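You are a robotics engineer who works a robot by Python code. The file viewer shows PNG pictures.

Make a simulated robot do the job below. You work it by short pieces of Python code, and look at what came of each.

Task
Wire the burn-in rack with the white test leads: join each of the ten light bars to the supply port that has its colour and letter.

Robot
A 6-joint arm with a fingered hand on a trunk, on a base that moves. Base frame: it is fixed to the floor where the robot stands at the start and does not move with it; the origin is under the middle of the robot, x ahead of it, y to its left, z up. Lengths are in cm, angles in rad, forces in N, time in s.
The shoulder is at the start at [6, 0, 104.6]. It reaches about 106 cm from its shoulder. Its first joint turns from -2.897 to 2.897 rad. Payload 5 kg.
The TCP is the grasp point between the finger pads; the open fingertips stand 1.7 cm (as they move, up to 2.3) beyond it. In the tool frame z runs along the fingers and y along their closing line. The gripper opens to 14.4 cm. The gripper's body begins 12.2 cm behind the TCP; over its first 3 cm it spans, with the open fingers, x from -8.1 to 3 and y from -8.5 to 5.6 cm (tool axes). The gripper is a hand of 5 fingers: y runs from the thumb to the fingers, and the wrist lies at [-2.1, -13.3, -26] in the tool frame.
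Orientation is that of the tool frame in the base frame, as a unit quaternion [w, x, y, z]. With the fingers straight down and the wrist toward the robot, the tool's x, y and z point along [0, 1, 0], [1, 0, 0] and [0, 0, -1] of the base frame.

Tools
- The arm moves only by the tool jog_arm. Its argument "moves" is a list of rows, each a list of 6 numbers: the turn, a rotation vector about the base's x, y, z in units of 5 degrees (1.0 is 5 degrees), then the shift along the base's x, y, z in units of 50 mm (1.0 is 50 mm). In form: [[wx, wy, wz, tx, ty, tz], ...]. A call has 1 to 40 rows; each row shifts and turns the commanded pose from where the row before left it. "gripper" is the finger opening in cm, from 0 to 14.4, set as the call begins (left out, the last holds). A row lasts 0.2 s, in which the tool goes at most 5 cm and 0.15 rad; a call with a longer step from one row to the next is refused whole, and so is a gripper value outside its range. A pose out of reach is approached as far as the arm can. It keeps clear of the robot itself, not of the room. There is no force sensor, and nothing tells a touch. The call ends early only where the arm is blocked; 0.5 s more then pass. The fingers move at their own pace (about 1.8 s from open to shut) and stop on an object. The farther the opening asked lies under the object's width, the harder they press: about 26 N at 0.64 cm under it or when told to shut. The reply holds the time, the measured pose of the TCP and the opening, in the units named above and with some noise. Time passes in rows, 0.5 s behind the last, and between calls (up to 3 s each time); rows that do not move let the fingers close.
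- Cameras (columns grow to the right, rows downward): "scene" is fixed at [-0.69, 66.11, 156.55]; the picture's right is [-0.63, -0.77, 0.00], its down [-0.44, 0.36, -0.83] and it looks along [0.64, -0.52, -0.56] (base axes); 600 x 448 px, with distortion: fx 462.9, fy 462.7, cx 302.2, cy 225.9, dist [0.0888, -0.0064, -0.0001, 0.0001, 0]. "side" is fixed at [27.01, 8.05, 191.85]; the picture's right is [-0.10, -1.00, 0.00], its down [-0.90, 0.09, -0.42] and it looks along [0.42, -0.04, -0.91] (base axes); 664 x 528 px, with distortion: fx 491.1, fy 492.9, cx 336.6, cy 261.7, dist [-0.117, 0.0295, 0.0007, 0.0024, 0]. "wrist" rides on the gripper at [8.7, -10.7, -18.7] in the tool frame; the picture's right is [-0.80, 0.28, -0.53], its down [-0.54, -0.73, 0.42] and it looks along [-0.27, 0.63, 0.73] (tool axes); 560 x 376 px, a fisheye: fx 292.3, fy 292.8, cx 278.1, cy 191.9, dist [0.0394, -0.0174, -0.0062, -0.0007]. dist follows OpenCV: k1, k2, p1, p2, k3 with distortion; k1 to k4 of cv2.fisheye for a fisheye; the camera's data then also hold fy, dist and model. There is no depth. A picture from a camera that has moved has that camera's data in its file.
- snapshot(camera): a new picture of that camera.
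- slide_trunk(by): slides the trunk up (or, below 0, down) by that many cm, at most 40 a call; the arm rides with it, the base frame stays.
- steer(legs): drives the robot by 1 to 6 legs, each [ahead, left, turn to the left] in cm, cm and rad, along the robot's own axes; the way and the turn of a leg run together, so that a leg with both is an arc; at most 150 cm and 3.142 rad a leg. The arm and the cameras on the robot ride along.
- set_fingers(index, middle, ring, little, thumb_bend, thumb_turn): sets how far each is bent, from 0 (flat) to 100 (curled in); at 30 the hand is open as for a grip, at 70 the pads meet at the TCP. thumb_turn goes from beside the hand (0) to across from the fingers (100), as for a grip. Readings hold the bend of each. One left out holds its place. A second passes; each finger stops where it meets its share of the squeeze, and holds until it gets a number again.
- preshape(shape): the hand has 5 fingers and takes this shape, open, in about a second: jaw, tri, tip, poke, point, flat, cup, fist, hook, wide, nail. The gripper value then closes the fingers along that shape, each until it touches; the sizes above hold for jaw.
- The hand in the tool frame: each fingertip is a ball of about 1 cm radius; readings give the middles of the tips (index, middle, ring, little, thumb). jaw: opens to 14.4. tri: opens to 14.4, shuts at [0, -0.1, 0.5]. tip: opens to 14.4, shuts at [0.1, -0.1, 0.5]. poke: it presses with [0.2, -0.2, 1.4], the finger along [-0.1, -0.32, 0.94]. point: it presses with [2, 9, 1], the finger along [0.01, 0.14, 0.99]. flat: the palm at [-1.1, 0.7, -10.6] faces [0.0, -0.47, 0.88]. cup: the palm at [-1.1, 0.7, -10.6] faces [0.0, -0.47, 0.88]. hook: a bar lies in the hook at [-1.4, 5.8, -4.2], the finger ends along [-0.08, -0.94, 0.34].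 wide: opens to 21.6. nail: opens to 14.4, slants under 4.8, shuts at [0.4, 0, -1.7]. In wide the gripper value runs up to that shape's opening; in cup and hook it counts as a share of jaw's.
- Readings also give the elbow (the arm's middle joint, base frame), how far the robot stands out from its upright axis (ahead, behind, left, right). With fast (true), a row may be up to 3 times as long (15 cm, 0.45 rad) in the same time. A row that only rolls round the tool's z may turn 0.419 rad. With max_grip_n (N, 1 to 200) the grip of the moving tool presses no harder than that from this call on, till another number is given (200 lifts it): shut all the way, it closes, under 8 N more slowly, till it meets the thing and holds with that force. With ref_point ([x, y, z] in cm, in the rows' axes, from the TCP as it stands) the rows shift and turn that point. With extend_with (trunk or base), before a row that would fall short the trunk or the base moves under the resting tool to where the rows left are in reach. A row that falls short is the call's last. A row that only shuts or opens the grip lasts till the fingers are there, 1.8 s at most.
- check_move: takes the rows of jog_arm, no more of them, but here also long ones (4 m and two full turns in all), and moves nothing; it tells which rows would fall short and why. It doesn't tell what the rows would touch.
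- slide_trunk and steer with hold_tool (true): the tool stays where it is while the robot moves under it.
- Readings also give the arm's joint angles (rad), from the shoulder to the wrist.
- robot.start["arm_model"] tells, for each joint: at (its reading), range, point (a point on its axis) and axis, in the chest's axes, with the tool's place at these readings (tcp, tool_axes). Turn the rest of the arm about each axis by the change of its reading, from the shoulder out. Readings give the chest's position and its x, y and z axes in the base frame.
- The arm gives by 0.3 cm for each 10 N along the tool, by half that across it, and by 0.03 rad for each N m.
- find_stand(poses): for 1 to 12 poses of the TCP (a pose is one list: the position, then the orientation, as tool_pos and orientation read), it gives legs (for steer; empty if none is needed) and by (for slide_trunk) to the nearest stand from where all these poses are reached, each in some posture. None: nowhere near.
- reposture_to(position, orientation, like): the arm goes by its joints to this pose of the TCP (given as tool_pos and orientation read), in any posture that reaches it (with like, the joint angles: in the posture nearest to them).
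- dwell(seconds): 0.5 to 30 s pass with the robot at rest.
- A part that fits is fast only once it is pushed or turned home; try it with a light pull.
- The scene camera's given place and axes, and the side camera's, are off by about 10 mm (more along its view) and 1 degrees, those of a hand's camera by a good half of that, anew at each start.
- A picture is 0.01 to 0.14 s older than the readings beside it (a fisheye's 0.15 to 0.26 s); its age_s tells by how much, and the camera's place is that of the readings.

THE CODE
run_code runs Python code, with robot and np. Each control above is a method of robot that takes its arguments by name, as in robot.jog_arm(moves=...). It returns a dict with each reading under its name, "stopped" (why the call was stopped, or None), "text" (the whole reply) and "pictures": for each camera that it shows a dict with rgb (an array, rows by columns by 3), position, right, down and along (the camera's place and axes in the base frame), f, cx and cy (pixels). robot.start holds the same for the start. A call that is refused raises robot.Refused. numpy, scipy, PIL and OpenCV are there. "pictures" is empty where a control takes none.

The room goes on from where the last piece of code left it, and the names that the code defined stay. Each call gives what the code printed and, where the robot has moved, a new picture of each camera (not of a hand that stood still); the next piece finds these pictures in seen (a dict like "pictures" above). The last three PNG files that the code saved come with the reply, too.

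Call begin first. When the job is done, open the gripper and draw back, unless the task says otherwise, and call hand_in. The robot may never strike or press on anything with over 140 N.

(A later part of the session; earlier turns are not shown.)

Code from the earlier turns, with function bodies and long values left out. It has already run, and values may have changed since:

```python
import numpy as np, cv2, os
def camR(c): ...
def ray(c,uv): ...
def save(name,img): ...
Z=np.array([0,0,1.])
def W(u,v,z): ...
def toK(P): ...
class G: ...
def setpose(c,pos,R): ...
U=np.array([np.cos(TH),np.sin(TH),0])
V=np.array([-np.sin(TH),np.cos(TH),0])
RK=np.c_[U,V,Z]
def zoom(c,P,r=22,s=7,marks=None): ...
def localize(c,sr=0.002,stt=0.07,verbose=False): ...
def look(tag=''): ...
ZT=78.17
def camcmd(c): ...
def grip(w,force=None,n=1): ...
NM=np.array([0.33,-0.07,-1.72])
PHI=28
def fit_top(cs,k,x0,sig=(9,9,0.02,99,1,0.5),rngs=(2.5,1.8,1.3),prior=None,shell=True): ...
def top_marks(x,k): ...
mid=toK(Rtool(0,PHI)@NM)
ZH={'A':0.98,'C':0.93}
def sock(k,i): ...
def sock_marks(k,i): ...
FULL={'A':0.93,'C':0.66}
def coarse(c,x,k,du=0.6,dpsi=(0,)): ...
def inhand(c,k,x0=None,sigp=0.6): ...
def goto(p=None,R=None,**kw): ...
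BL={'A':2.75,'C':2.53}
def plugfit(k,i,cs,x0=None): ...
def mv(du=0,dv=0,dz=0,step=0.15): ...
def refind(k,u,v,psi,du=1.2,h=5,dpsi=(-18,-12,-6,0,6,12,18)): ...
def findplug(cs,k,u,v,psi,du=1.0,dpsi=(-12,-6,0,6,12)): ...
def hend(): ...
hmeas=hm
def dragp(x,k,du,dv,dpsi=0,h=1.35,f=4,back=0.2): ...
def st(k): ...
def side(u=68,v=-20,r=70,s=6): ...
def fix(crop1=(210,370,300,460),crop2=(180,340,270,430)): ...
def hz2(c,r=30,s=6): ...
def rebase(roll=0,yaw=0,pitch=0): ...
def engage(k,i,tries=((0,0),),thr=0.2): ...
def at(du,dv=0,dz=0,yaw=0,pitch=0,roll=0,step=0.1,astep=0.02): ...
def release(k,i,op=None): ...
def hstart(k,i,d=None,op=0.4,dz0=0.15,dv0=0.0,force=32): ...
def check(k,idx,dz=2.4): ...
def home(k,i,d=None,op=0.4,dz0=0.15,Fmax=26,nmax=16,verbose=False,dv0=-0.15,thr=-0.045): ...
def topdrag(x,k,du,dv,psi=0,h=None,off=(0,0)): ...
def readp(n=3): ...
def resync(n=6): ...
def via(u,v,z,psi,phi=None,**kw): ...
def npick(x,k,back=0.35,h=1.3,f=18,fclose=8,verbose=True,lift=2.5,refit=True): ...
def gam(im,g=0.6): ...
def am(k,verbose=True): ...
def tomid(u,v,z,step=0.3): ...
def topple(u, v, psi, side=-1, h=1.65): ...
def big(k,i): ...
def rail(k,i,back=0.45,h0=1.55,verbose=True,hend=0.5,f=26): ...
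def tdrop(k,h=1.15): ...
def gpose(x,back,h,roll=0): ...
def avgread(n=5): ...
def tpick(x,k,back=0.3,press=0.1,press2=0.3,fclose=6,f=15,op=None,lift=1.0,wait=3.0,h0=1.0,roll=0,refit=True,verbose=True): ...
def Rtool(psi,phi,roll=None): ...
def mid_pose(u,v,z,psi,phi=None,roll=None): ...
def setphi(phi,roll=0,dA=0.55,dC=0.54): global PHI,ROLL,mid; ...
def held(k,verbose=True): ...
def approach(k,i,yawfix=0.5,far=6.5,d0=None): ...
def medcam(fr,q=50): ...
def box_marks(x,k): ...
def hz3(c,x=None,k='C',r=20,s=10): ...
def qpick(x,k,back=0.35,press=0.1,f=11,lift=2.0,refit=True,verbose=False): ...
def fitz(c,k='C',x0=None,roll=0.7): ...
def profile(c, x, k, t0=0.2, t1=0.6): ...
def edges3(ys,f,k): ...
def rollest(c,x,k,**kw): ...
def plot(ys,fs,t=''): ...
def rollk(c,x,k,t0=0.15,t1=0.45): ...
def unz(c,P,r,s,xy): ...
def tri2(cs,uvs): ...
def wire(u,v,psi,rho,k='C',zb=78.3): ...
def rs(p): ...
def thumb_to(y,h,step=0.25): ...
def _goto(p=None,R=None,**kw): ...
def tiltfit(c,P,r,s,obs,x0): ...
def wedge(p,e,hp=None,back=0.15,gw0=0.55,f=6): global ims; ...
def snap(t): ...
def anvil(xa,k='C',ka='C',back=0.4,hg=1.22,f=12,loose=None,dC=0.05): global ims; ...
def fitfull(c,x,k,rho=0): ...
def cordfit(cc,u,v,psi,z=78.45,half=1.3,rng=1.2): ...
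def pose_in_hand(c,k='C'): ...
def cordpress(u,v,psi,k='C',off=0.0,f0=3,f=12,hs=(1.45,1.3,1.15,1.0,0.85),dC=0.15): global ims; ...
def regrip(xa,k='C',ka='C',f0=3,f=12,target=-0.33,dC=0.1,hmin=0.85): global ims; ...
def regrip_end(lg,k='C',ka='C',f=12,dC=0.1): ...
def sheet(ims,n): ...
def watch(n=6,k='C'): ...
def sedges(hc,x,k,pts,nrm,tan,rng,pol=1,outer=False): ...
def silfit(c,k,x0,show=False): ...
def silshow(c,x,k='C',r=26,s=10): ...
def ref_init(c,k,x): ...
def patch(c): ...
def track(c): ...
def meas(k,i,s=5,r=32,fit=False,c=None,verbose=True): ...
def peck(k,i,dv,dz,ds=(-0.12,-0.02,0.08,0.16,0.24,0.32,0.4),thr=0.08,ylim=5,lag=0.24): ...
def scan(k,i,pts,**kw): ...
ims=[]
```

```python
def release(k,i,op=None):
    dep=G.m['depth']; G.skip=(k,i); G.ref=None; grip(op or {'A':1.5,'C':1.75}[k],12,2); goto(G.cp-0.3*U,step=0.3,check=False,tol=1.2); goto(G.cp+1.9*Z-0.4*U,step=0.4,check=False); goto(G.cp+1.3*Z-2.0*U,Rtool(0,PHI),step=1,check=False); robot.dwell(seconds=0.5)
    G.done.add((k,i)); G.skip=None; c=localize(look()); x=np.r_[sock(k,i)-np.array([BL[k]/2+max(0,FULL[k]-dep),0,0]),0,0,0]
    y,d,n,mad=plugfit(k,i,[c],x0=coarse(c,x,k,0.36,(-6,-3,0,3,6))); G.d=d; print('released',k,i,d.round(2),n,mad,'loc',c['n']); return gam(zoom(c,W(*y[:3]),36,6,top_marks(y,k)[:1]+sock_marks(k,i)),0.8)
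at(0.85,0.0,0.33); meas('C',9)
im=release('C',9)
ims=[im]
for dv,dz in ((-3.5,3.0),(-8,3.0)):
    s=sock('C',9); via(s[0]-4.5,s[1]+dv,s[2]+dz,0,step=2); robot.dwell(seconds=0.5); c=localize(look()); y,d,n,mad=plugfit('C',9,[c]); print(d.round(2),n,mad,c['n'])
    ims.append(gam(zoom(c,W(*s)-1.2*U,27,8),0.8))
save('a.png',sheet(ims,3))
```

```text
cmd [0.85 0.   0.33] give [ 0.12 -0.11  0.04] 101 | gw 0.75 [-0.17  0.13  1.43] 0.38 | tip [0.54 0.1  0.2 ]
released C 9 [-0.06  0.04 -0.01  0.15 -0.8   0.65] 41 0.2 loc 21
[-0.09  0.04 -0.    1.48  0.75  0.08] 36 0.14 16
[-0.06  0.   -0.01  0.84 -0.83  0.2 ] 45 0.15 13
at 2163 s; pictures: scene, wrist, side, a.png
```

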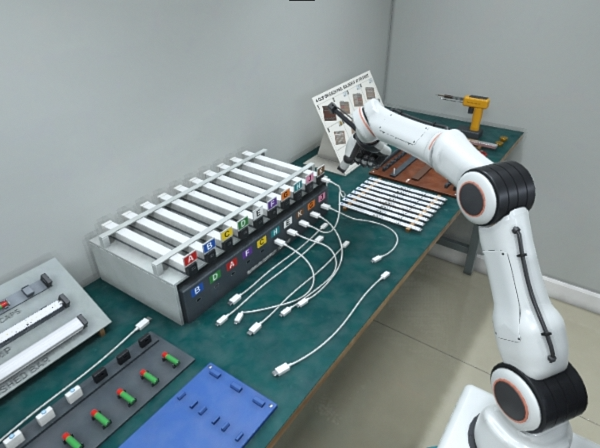

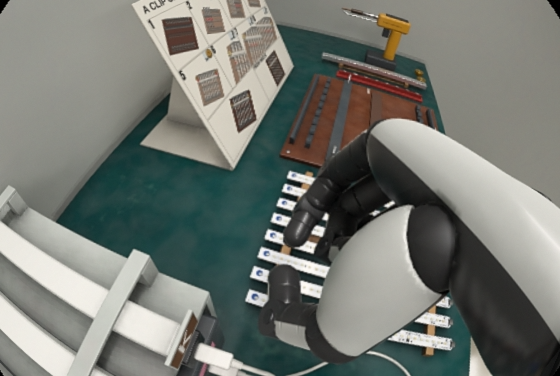

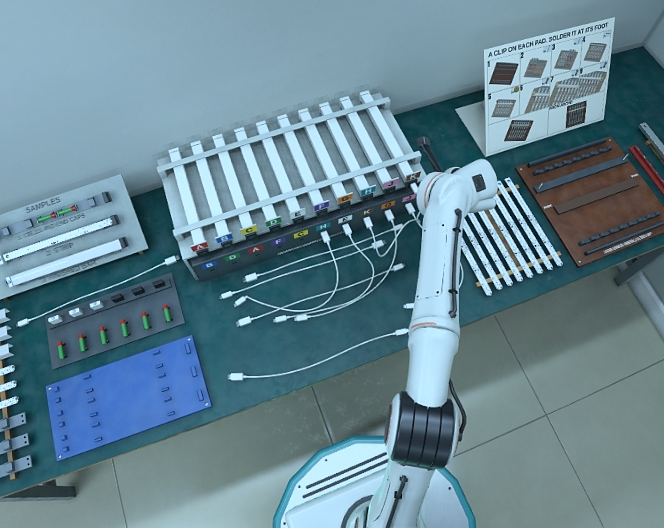

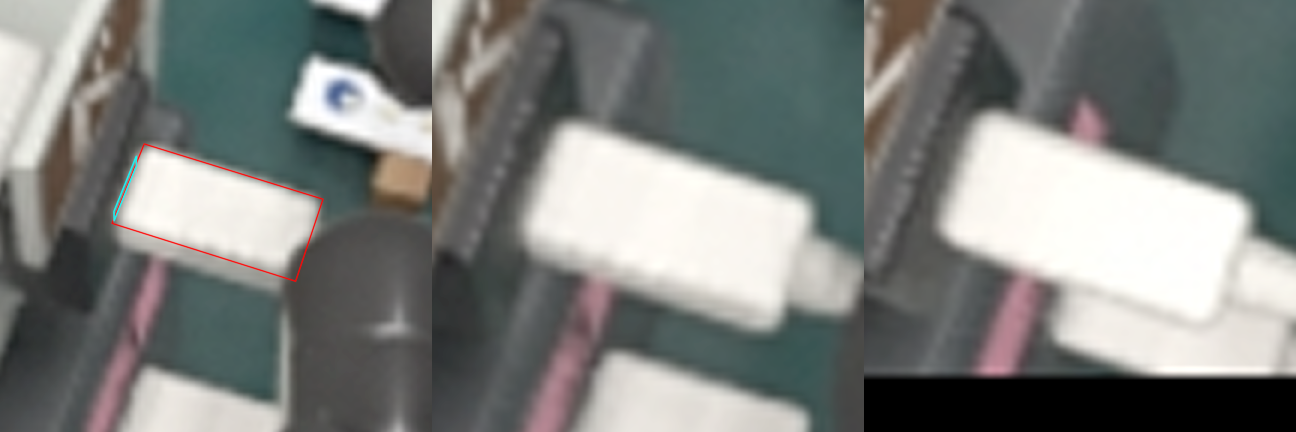

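```python
G.d=np.array([-0.07,0.03,0,0.8,0,0])
ims=home('C',9,op=0.2,dz0=0.0,dv0=-0.08,Fmax=22,nmax=9,verbose=True)
save('a.png',sheet([gam(i,0.8) for i in ims],5))
```

```text
gw 0.0 mid [-4.03 -0.02  0.22] off [ 0.15 -0.05 -0.15] F [0. 0. 0.] plug [-0.06 -0.02  1.39 -0.42] 48
 gw 0.0 mid [-3.81 -0.02  0.22] off [ 0.01 -0.06 -0.18] F [9. 0. 3.] plug [-0.06  0.02  0.42 -0.9 ] 48
 gw 0.0 mid [-3.59 -0.02  0.22] off [-0.17 -0.13 -0.19] F [19.  5.  6.] plug [-0.06 -0.    1.23 -0.66] 48
 gw 0.0 mid [-3.59 -0.02  0.12] off [-0.15 -0.13 -0.12] F [17.  5.  3.] plug [-0.05  0.    0.8  -1.1 ] 47
 gw 0.0 mid [-3.45 -0.02  0.08] off [-0.28 -0.14 -0.11] F [25.  6.  4.] plug [-0.06  0.    0.97 -0.11] 47
 gw 0.0 mid [-3.45 -0.12  0.18] off [-0.27 -0.09 -0.22] F [26.  3.  9.] plug [-0.05 -0.02  1.63 -0.68] 46
 gw 0.0 mid [-3.45 -0.12  0.28] off [-0.27 -0.15 -0.2 ] F [25.  7.  8.] plug [-0.05 -0.09  3.69  0.4 ] 48
 gw 0.0 mid [-3.45  0.06  0.28] off [-0.27 -0.35 -0.23] F [26. 20.  9.] plug [-0.03 -0.07  3.09 -1.88] 45
 gw 0.0 mid [-3.45  0.24  0.18] off [-0.29 -0.28 -0.18] F [27. 15.  7.] plug [-0.06  0.06 -1.11 -0.72] 46
 gw 0.0 mid [-3.45  0.24  0.08] off [-0.28 -0.24 -0.1 ] F [25. 13.  4.] plug [-0.05  0.08 -1.06 -0.42] 48
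home [(8, -0.06, 0), (19, -0.06, 1), (17, -0.05, 1), (24, -0.06, 1), (25, -0.05, 2), (25, -0.05, 4), (25, -0.03, 3), (26, -0.06, -1), (24, -0.05, -1)]
 gw 1.12 mid [-4.9   0.24  2.68] off [ 0.13 -0.07 -0.16] F [0. 0. 0.] plug [-0.05  0.06 -0.13  0.82] 48
HOMED C 9 [-0.05  0.06 -0.13  0.82]
at 2176 s; pictures: scene, wrist, side, a.png
```

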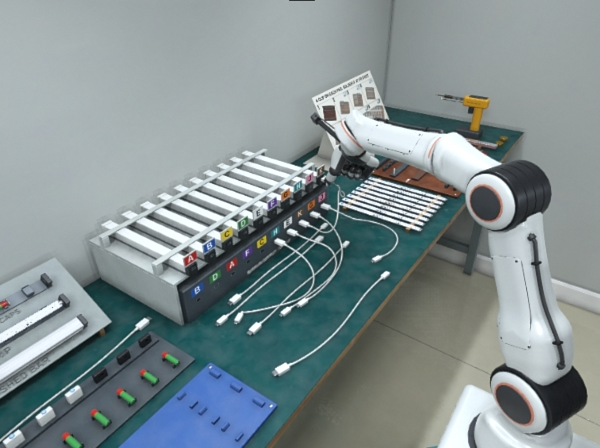

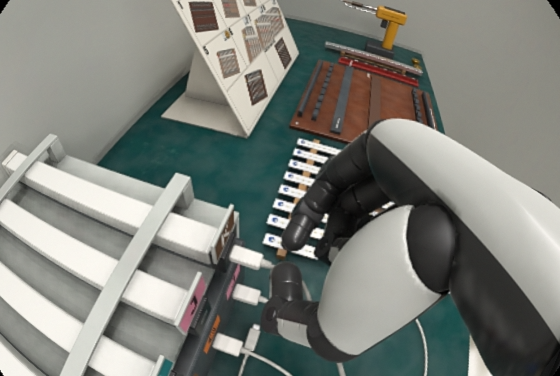

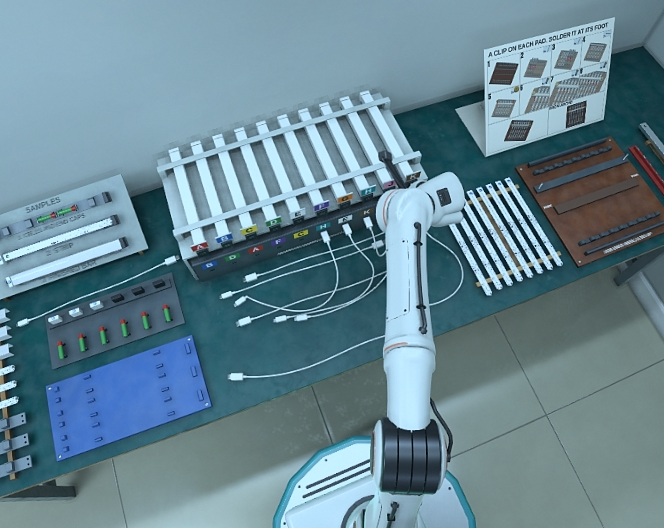

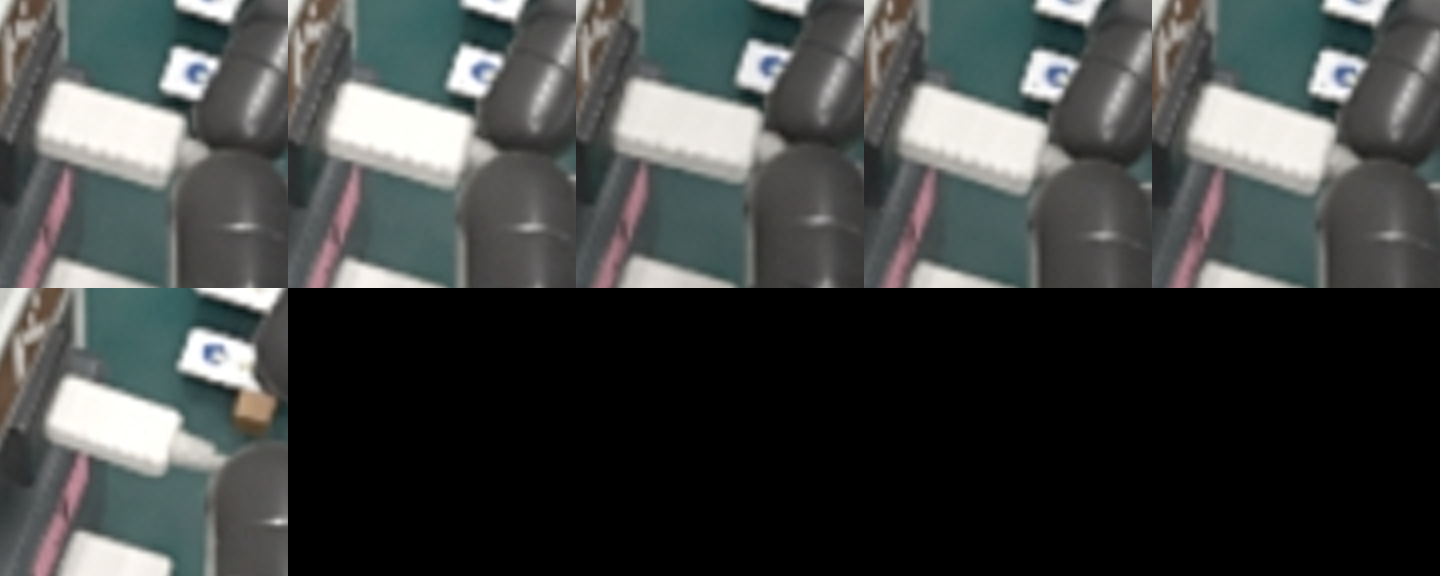

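```python
G.done.add(('C',9)); s=sock('C',9); ims=[]
via(s[0]-4.5,s[1]-5,s[2]+4.5,0,step=2)
for phi in (28,23):
    via(s[0]-2.0,s[1]-5.5,s[2]+4.5,0,phi,step=1); robot.dwell(seconds=0.5); c=localize(look()); print(toK(c['position']))
    ims.append(gam(zoom(c,W(*s)-0.8*U,22,14),0.7))
via(s[0]-7,s[1]-3,s[2]+5,0,step=2)
save('a.png',sheet(ims,2))
```

```text
[ 82.271 -36.38  115.74 ]
[ 84.    -36.566 115.548]
at 2180 s; pictures: scene, wrist, side, a.png
```

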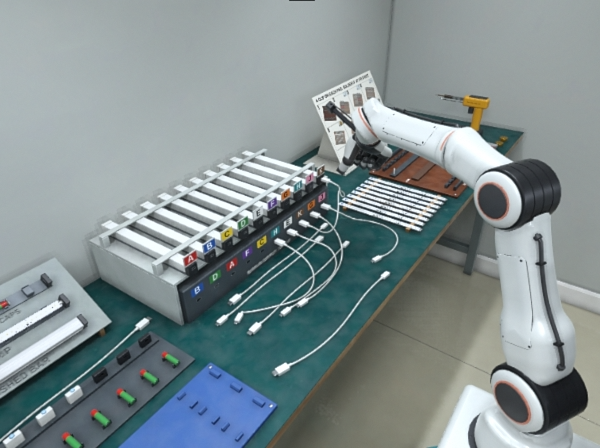

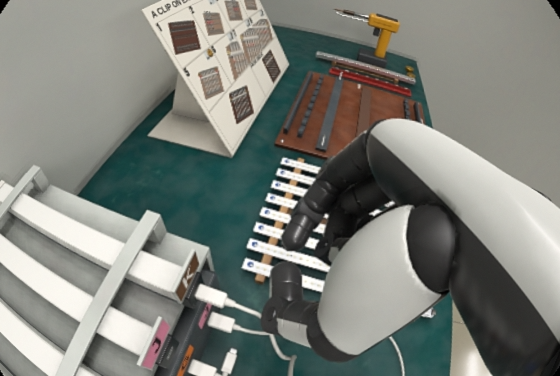

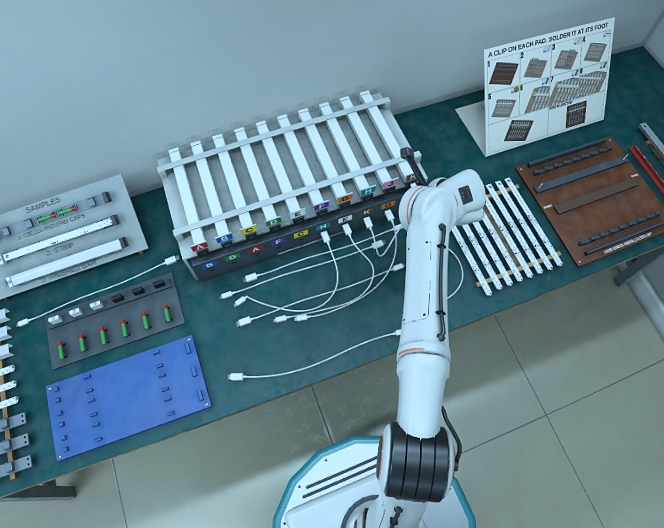

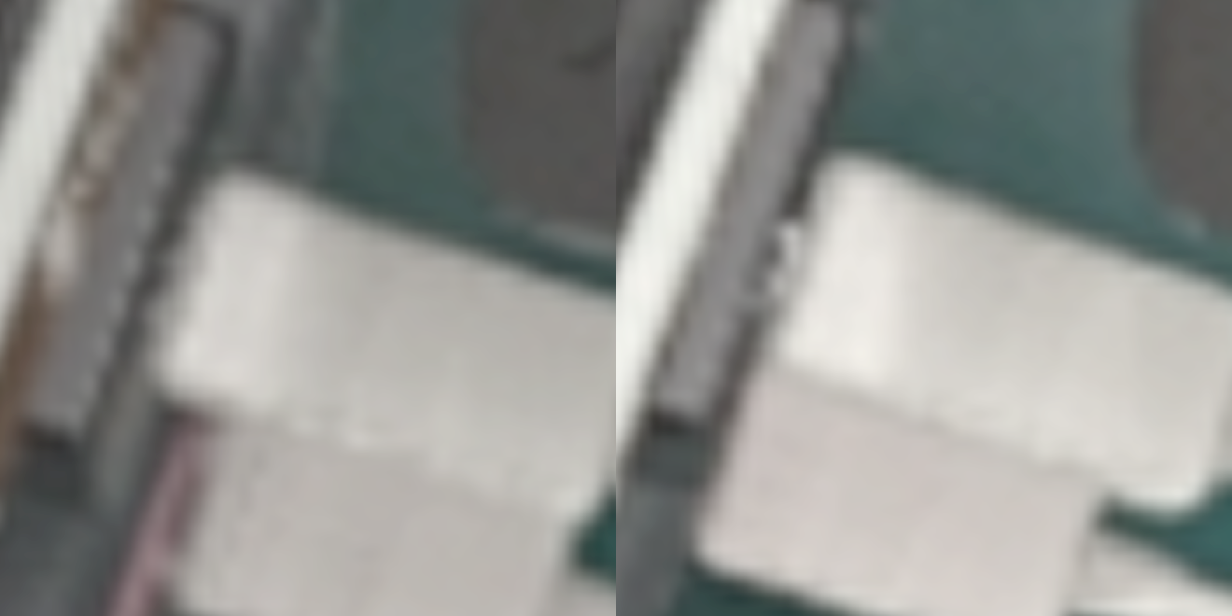

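```python
G.d=np.array([-0.05,0.05,0,0,0,0])
ims=[hstart('C',9,op=0.5,dz0=-0.05,dv0=-0.02)]
for du,dv,dz in ((0.25,0,0),(0.2,0,0),(0.2,0,-0.05),(0.15,0,-0.05),(0.15,0,-0.05),(0.1,0,0.12),(0.0,0,0.12),(0.05,0,-0.25)):
    mv(du if G.F[0]<33 else 0,dv,dz,0.2); ims.append(hmeas())
    if G.c['gw']>1.0: break
ims.append(hend())
save('a.png',sheet([gam(i,0.8) for i in ims],5))
```

```text
gw 0.51 mid [-4.07  0.1   0.18] off [ 0.08 -0.07 -0.08] F [0. 0. 0.] plug [-0.05  0.07 -0.94 -0.85] 47
 gw 0.55 mid [-3.82  0.1   0.18] off [-0.01 -0.06 -0.13] F [ 6. -1.  3.] plug [-0.04  0.05 -0.41 -0.25] 48
 gw 0.53 mid [-3.62  0.1   0.18] off [ 0.05 -0.04 -0.11] F [ 2. -2.  2.] plug [-0.05  0.06 -0.27  0.17] 48
 gw 0.55 mid [-3.42  0.1   0.13] off [ 0.08 -0.07 -0.06] F [-0.  0. -1.] plug [-0.06  0.03 -0.63 -0.12] 44
 gw 0.56 mid [-3.27  0.1   0.08] off [ 0.03 -0.07 -0.06] F [ 3. -0. -0.] plug [-0.05  0.07 -1.03 -0.  ] 43
 gw 0.57 mid [-3.12  0.1   0.03] off [-0.01 -0.08 -0.09] F [6. 0. 2.] plug [-0.04  0.08 -0.61  0.83] 42
 gw 0.61 mid [-3.02  0.1   0.15] off [-0.02 -0.18  0.15] F [ 3.  7. -8.] plug [ 0.07 -0.21 -0.19  0.92] 41
 gw 0.6 mid [-3.02  0.1   0.27] off [-0.05 -0.09 -0.06] F [7. 2. 1.] plug [-0.04 -0.03  1.33 -0.23] 40
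 gw 0.59 mid [-2.97  0.1   0.02] off [-0.05 -0.09  0.08] F [ 5.  1. -5.] plug [-0.03  0.02  0.82  0.48] 37
 gw 1.1 mid [-4.42  0.1   2.62] off [ 0.15 -0.11 -0.13] F [0. 0. 0.] plug [-0.03  0.03  0.74  0.06] 47
at 2193 s; pictures: scene, wrist, side, a.png
```

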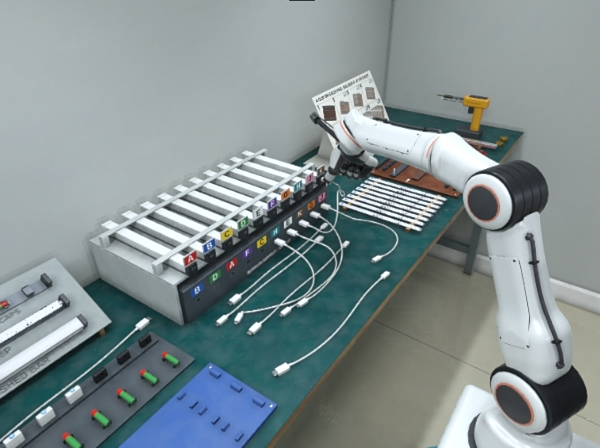

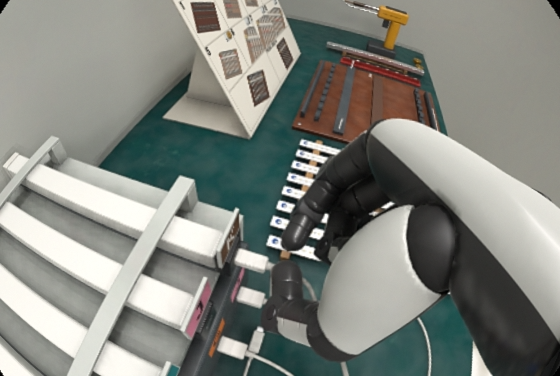

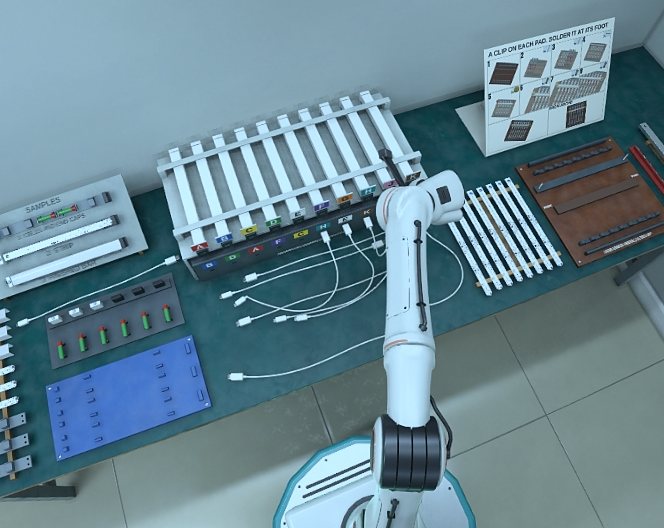

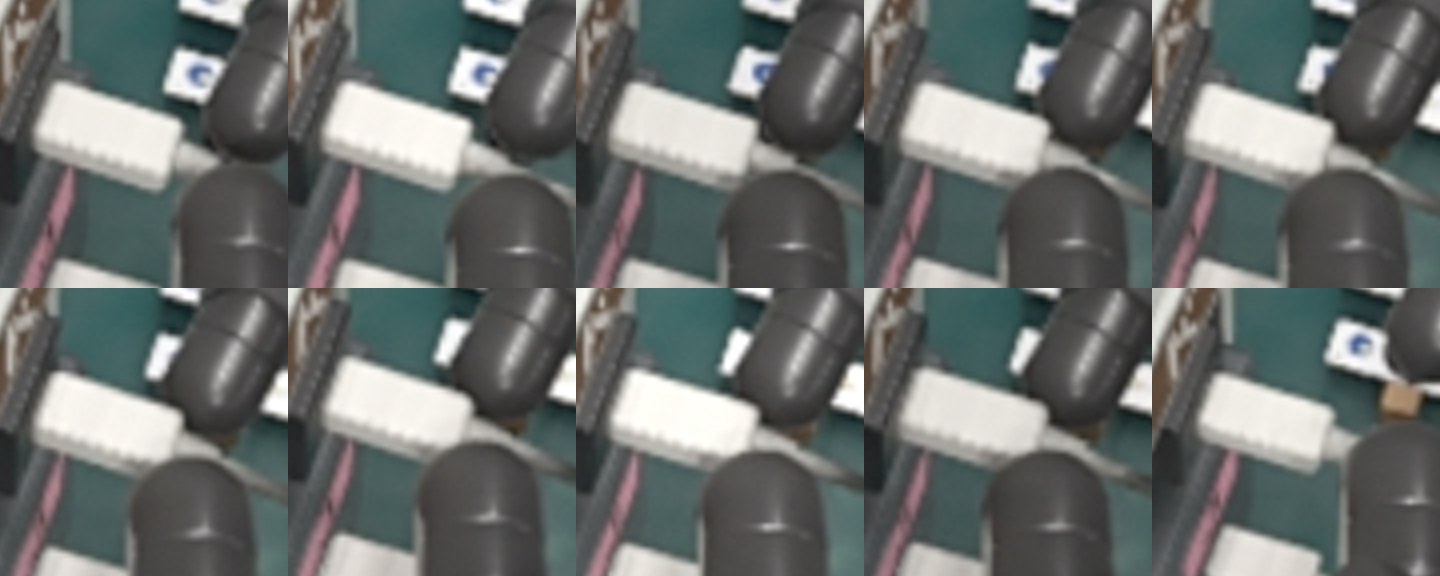

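```python
G.d=np.array([-0.04,0.03,0,0,0,0])
ims=[hstart('C',9,op=0.2,dz0=0.0,dv0=-0.03)]
for du,dv,dz in ((0.25,0,-0.03),(0.2,0,-0.06),(0.15,0,-0.05),(0.12,0,-0.04),(0.1,0,0.0),(0.05,0,0.12),(0.0,0,-0.2)):
    mv(du if G.F[0]<34 else 0,dv,dz,0.2); ims.append(hmeas())
    if G.c['gw']>0.8: break
ims.append(hend())
s=sock('C',9); via(s[0]-4.5,s[1]-5,s[2]+4.5,0,step=2); via(s[0]-2.0,s[1]-5.5,s[2]+4.5,0,23,step=1); robot.dwell(seconds=0.5); c=localize(look()); im=gam(zoom(c,W(*s)-0.8*U,22,14),0.7)
via(s[0]-7,s[1]-3,s[2]+5,0,step=2)
save('a.png',sheet([gam(i,0.8) for i in ims],5)); save('b.png',im)
```

```text
gw 0.03 mid [-4.12  0.13 -0.02] off [ 0.2  -0.08 -0.1 ] F [0. 0. 0.] plug [-0.03  0.05 -0.9  -1.05] 47
 gw 0.03 mid [-3.87  0.13 -0.05] off [-0.04 -0.14 -0.12] F [15.  4.  4.] plug [-0.01 -0.01  1.3  -2.77] 47
 gw 0.03 mid [-3.67  0.13 -0.11] off [-0.25 -0.13 -0.05] F [26.  4.  4.] plug [-0.03 -0.    1.3  -1.32] 46
 gw 0.03 mid [-3.52  0.13 -0.16] off [-0.35 -0.17 -0.01] F [31.  6.  4.] plug [-0.02 -0.02  1.95 -1.23] 43
 gw 0.03 mid [-3.4   0.13 -0.2 ] off [-0.45 -0.18 -0.04] F [38.  7.  7.] plug [-0.02  0.    1.83 -0.61] 44
 gw 0.03 mid [-3.4   0.13 -0.2 ] off [-0.43 -0.16 -0.04] F [37.  5.  6.] plug [-0.03  0.01  1.49 -0.27] 44
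 gw 0.03 mid [-3.4   0.13 -0.08] off [-0.42 -0.16  0.12] F [34.  5. -0.] plug [ 0.04 -0.15  1.47 -0.3 ] 44
 gw 0.03 mid [-3.4   0.13 -0.28] off [-0.39 -0.17  0.07] F [33.  6.  2.] plug [-0.01  0.    1.74 -0.68] 44
 gw 1.17 mid [-4.85  0.13  2.32] off [ 0.2  -0.08 -0.26] F [0. 0. 0.] plug [-0.03  0.03  0.89  0.68] 48
at 2208 s; pictures: scene, wrist, side, a.png, b.png
```

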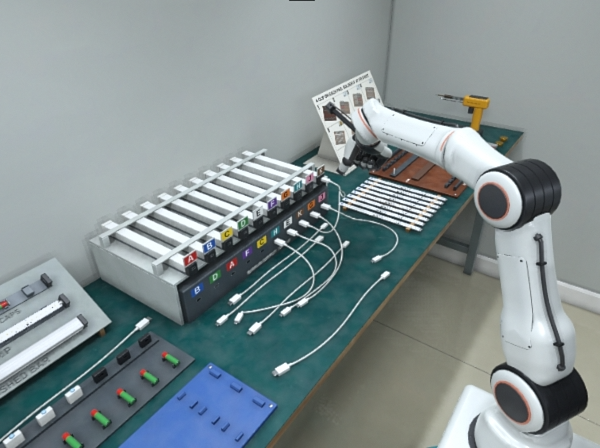

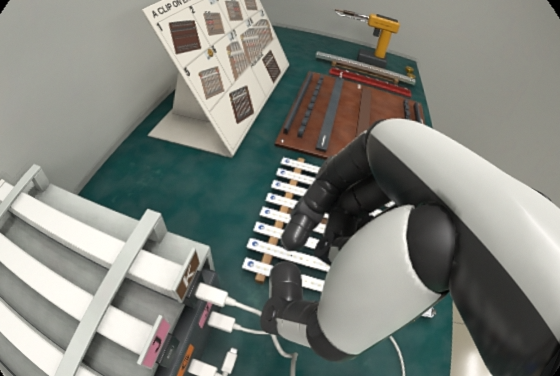

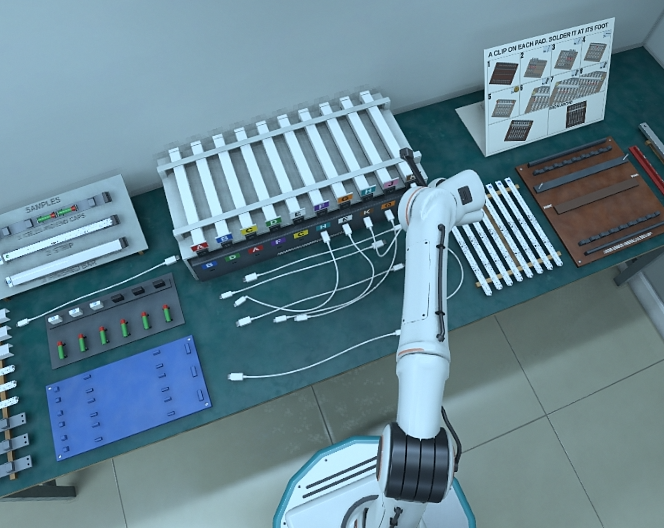

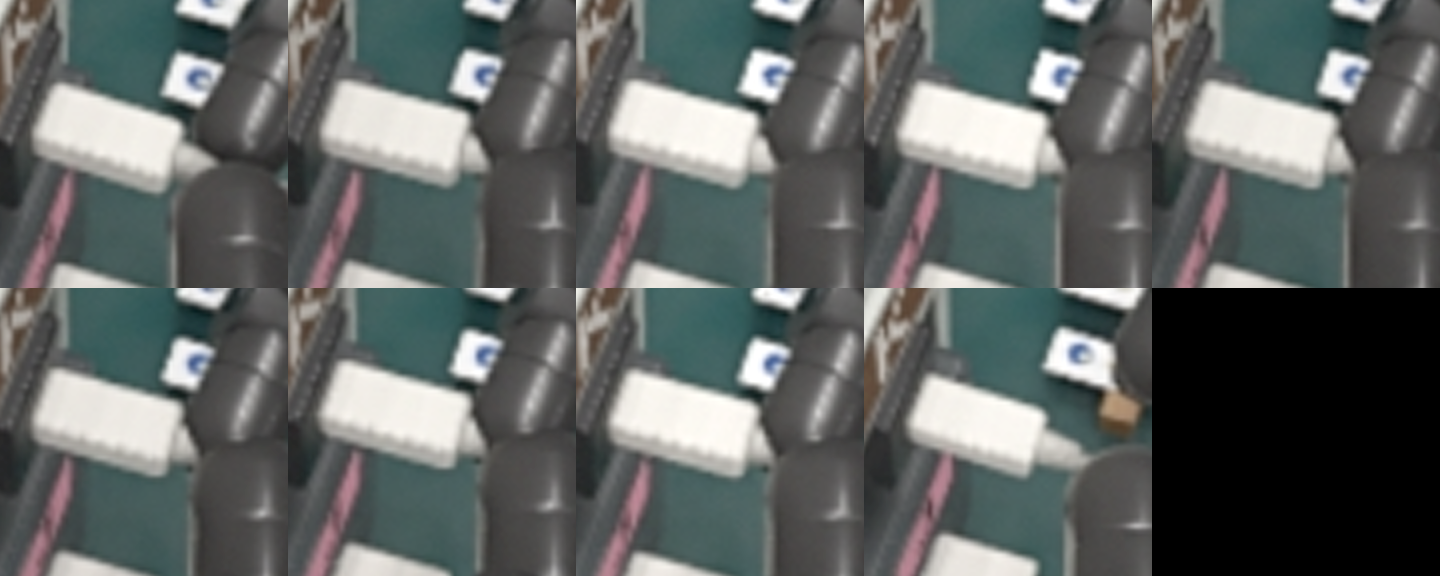

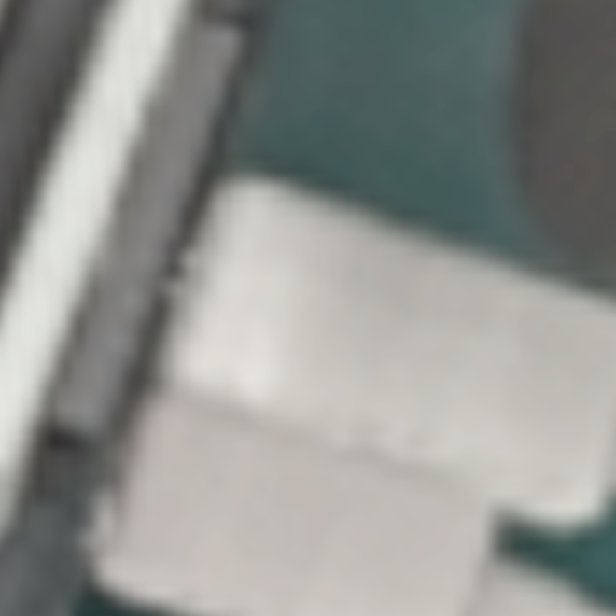

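```python
via(70,-38,97,20,step=2.5); via(60,-30,90,75,step=2.5); robot.dwell(seconds=0.5); c2=localize(look())
xa,im2=refind('C',G.xa[0],G.xa[1],G.xa[3],du=0.8)
x,im=refind('C',59.6,-33,82,du=1.5)
save('a.png',np.hstack([im,im2])); save('b.png',cv2.resize(c2['rgb'],None,fx=2.5,fy=2.5,interpolation=cv2.INTER_CUBIC))
```

```text
plug C [ 54.42 -26.22  78.62  82.51   0.06   0.12] 46 0.16
plug C [ 57.33 -36.96  78.62  72.16  -0.     0.03] 0 9
at 2217 s; pictures: scene, wrist, side, a.png, b.png
```

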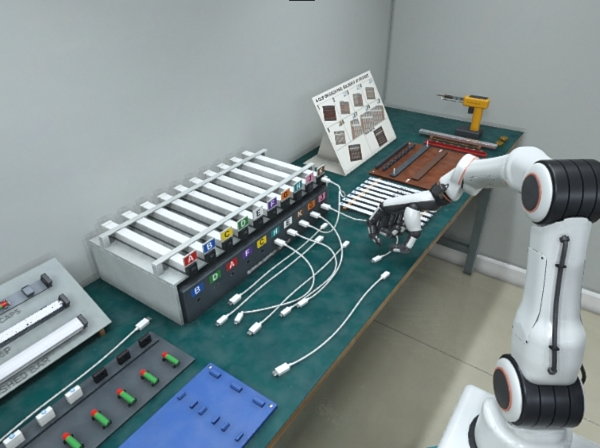

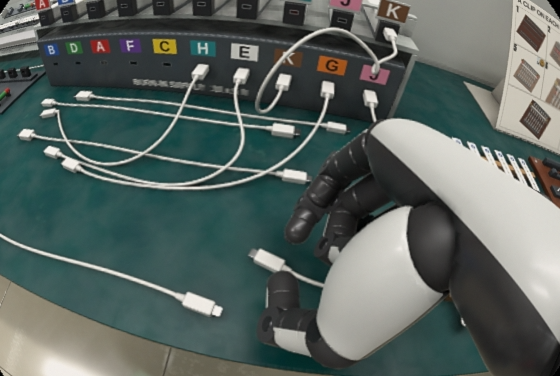

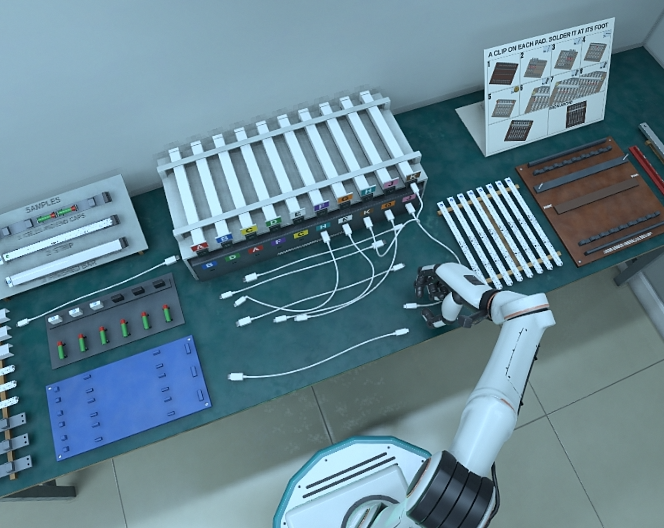

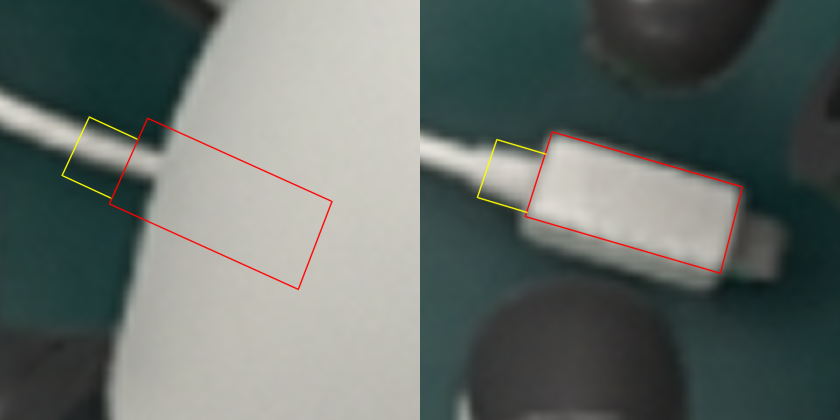

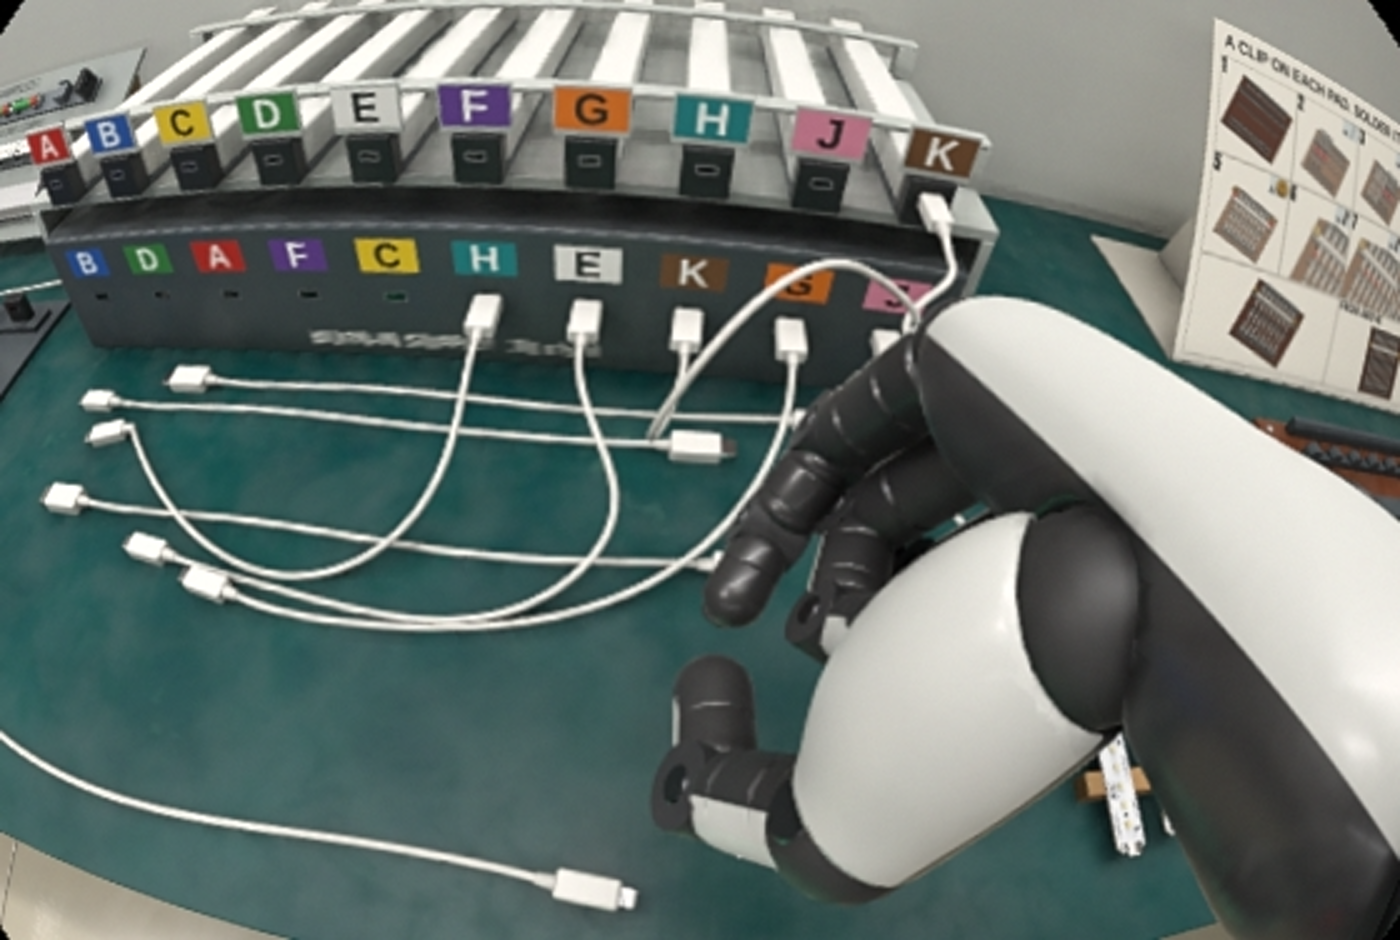

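```python
def frompx(c,px,z=78.92):
    d=ray(c,np.array([px],float))[0]; return toK(c['position']+d*(z-c['position'][2])/d[2])
def regrip2(xa,k='C',ka='C',hg=1.36,f=15,dC=-0.15,back=None):
    global ims
    ims=[]; es=[]; ZH[k]=mid[2]-0.54
    def E(): es.append(toK(G.p+G.R@NM-G.cp-G.cR@NM)); return np.mean(es[-4:],0)
    def lg(tag):
        c=look(); xi,n,mad,pt,Rt=inhand(c,k,G.xi); hh=toK(G.p+G.R@NM)[2]-ZT
        if n>10: G.xi=xi
        print(' %s gw %.2f h %.2f'%(tag,c['gw'],hh),'rel',(xi[:3]-mid[:3]).round(2),'yaw %.1f'%xi[3],n); ims.append(hz3(c,r=25,s=8)); return c,hh
    psi=xa[3]; a=np.array([np.cos(np.radians(psi)),np.sin(np.radians(psi))]); a3=a[0]*U+a[1]*V
    via(*(xa[:2]-4.6*a),ZT+3.0,psi,step=1.2,astep=0.08); E(); via(*(xa[:2]-4.1*a),ZT+2.5,psi,step=0.6); e=E(); robot.dwell(seconds=0.5)
    c=held(k); cc=camcmd(c); cc=setpose(c,cc['position']+RK@e,camR(cc)); y=coarse(cc,xa,ka,0.7,(-8,-4,0,4,8)); y,n,mad=fit_top([cc],ka,y,sig=(9,9,0.02,99,0.5,0.5),shell=False)
    print('anvil refit',(y-xa).round(2),n,mad,'e',e.round(2)); ims.append(zoom(cc,W(*y[:3])-1.5*a3,40,5,top_marks(y,ka)[:1]))
    if not(n>25 and mad<0.6 and np.abs(y[:2]-xa[:2]).max()<1): save('a.png',ims[0]); raise RuntimeError('anvil not found')
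    a=np.array([np.cos(np.radians(y[3])),np.sin(np.radians(y[3]))]); b=np.array([-a[1],a[0]])
    G.xa=y.copy(); ps=y[3]-0.5*np.clip(G.xi[3],-6,6); rel=G.xi[:2]-mid[:2]; m=y[:2]-rel[0]*a-e[:2]+0.03*b
    via(*m,ZT+2.4-e[2],ps,step=1.0); via(*m,ZT+1.9-e[2],ps,step=0.25); grip(0,3,2)
    goto(*mid_pose(*m,ZT+hg-e[2],ps),step=0.12,tol=1.2,check=False); lg('pressed')
    for g in (1.1,1.3,1.55):
        grip(g,4,1); hh=toK(G.p+G.R@NM)[2]-ZT
        if hh<hg+0.25: break
    c=look(); ims.append(hz3(c,r=25,s=8)); print(' dropped at',g,c['gw'],round(hh,2))
    grip(0,4,3); G.xi[1]=mid[1]-0.4; G.xi[0]-=0.1; c,h2=lg('shut')
    G.e_=e; G.a3=a3; G.hg=0.5*(hg+0.5*(hh+h2)); dC=G.hg-1.5
    y=regrip_end(lg,k,ka,f,dC); G.y0=silfit(G.views[-1],k,G.xi)[0]; print('dC',round(dC,2),'sil',(G.y0-np.r_[mid,0,0,0]).round(2)); return y
p=frompx(G.fc,(268,260)); x=findplug([G.fc],'C',p[0],p[1],75,du=0.5); print(rollk(G.fc,x,'C'))
qpick(x,'C',back=0.4,lift=2.2)
y=regrip2(xa)
save('a.png',sheet(ims,3))
```

```text
plug C [ 59.32 -31.16  78.62  72.34  -0.02   0.32] 46 0.18
(np.float64(-0.43230540097003356), np.float64(1.2285441683860425), np.float64(0.27597460732435874), np.float64(1.1061550411072913))
e [ 0.1  -0.04 -0.01] refit [ 0.27 -0.08 -0.    0.15  0.    0.27] 46 0.27
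  held gw 0.78 rel [0.51 0.26] yaw -5.5 0
Traceback (most recent call last):
  File "code252", line 28, in <module>
    qpick(x,'C',back=0.4,lift=2.2)
    ~~~~~^^^^^^^^^^^^^^^^^^^^^^^^^
  File "code190", line 11, in qpick
    grip(0,6,5); grip(0,f,2); goto(G.cp+(press+0.3)*Z,step=0.2,tol=1.2); goto(G.cp+(lift-0.3)*Z,step=0.6); return held(k)
                                                                                                                  ~~~~^^^
  File "code185", line 16, in held
    if c['gw']<GW[k][0]-0.15 or n<10: save('a.png',hz2(c)); raise RuntimeError('grip lost/weak')
                                                            ^^^^^^^^^^^^^^^^^^^^^^^^^^^^^^^^^^^^
RuntimeError: grip lost/weak
at 2226 s; pictures: scene, wrist, side, a.png
```

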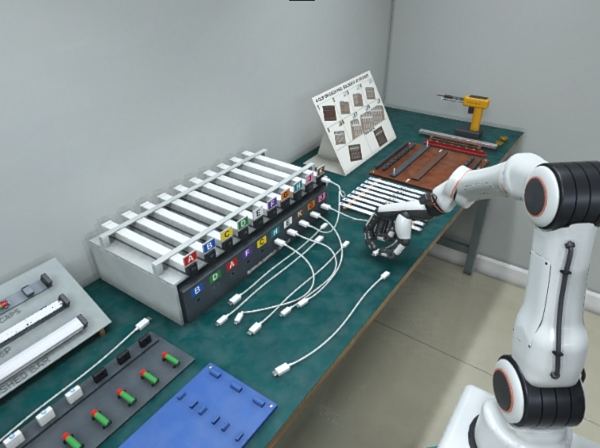

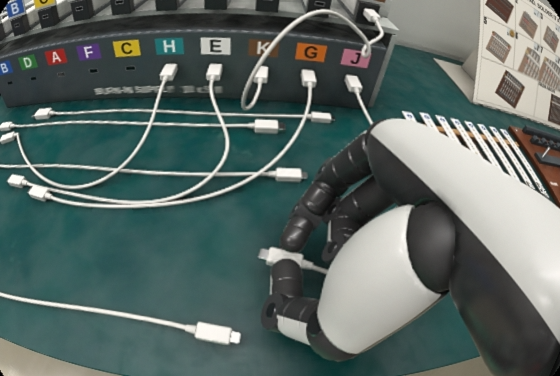

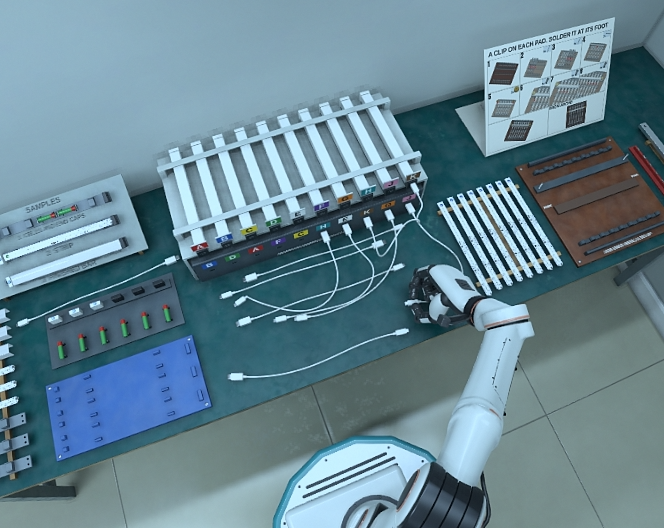

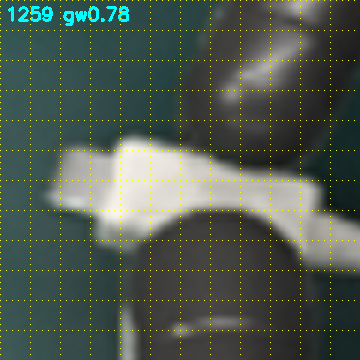

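```python
_qpick=qpick
def qpick(x,k,**kw):
    ZH[k]=mid[2]-{'A':0.55,'C':0.54}[k]; G.ref=None
    return _qpick(x,k,**kw)
ZH['C']=mid[2]-0.54; G.xi=np.r_[mid[0]+0.4,mid[1],ZH['C'],0,0,0]; held('C')
y=regrip2(xa)
save('a.png',sheet(ims,3))
```

```text
held gw 0.78 rel [0.45 0.04] yaw 2.9 28
  held gw 0.67 rel [0.46 0.26] yaw 1.3 21
anvil refit [-0.02  0.01 -0.   -0.23  0.04  0.56] 48 0.31 e [ 0.13 -0.05  0.07]
 pressed gw 0.93 h 1.74 rel [ 0.49  0.01 -0.54] yaw 1.7 26
 dropped at 1.1 1.19 1.52
 shut gw 1.19 h 1.52 rel [ 0.45 -0.12 -0.54] yaw 4.0 29
 lift gw 1.05 h 3.25 rel [0.44 0.33 0.06] yaw 3.1 27
anvil after [-0.18  0.06 -0.01 -0.45 -0.02  0.54] 46 0.3
 firm gw 0.86 h 3.11 rel [0.45 0.36 0.06] yaw 1.1 25
full [0.45 0.33 0.06 3.75 3.87 9.91] [9 9 6] [9.87 1.08 0.4  2.35]
dC -0.06 sil [0.45 0.33 0.06 1.45 0.   0.  ]
at 2241 s; pictures: scene, wrist, side, a.png
```

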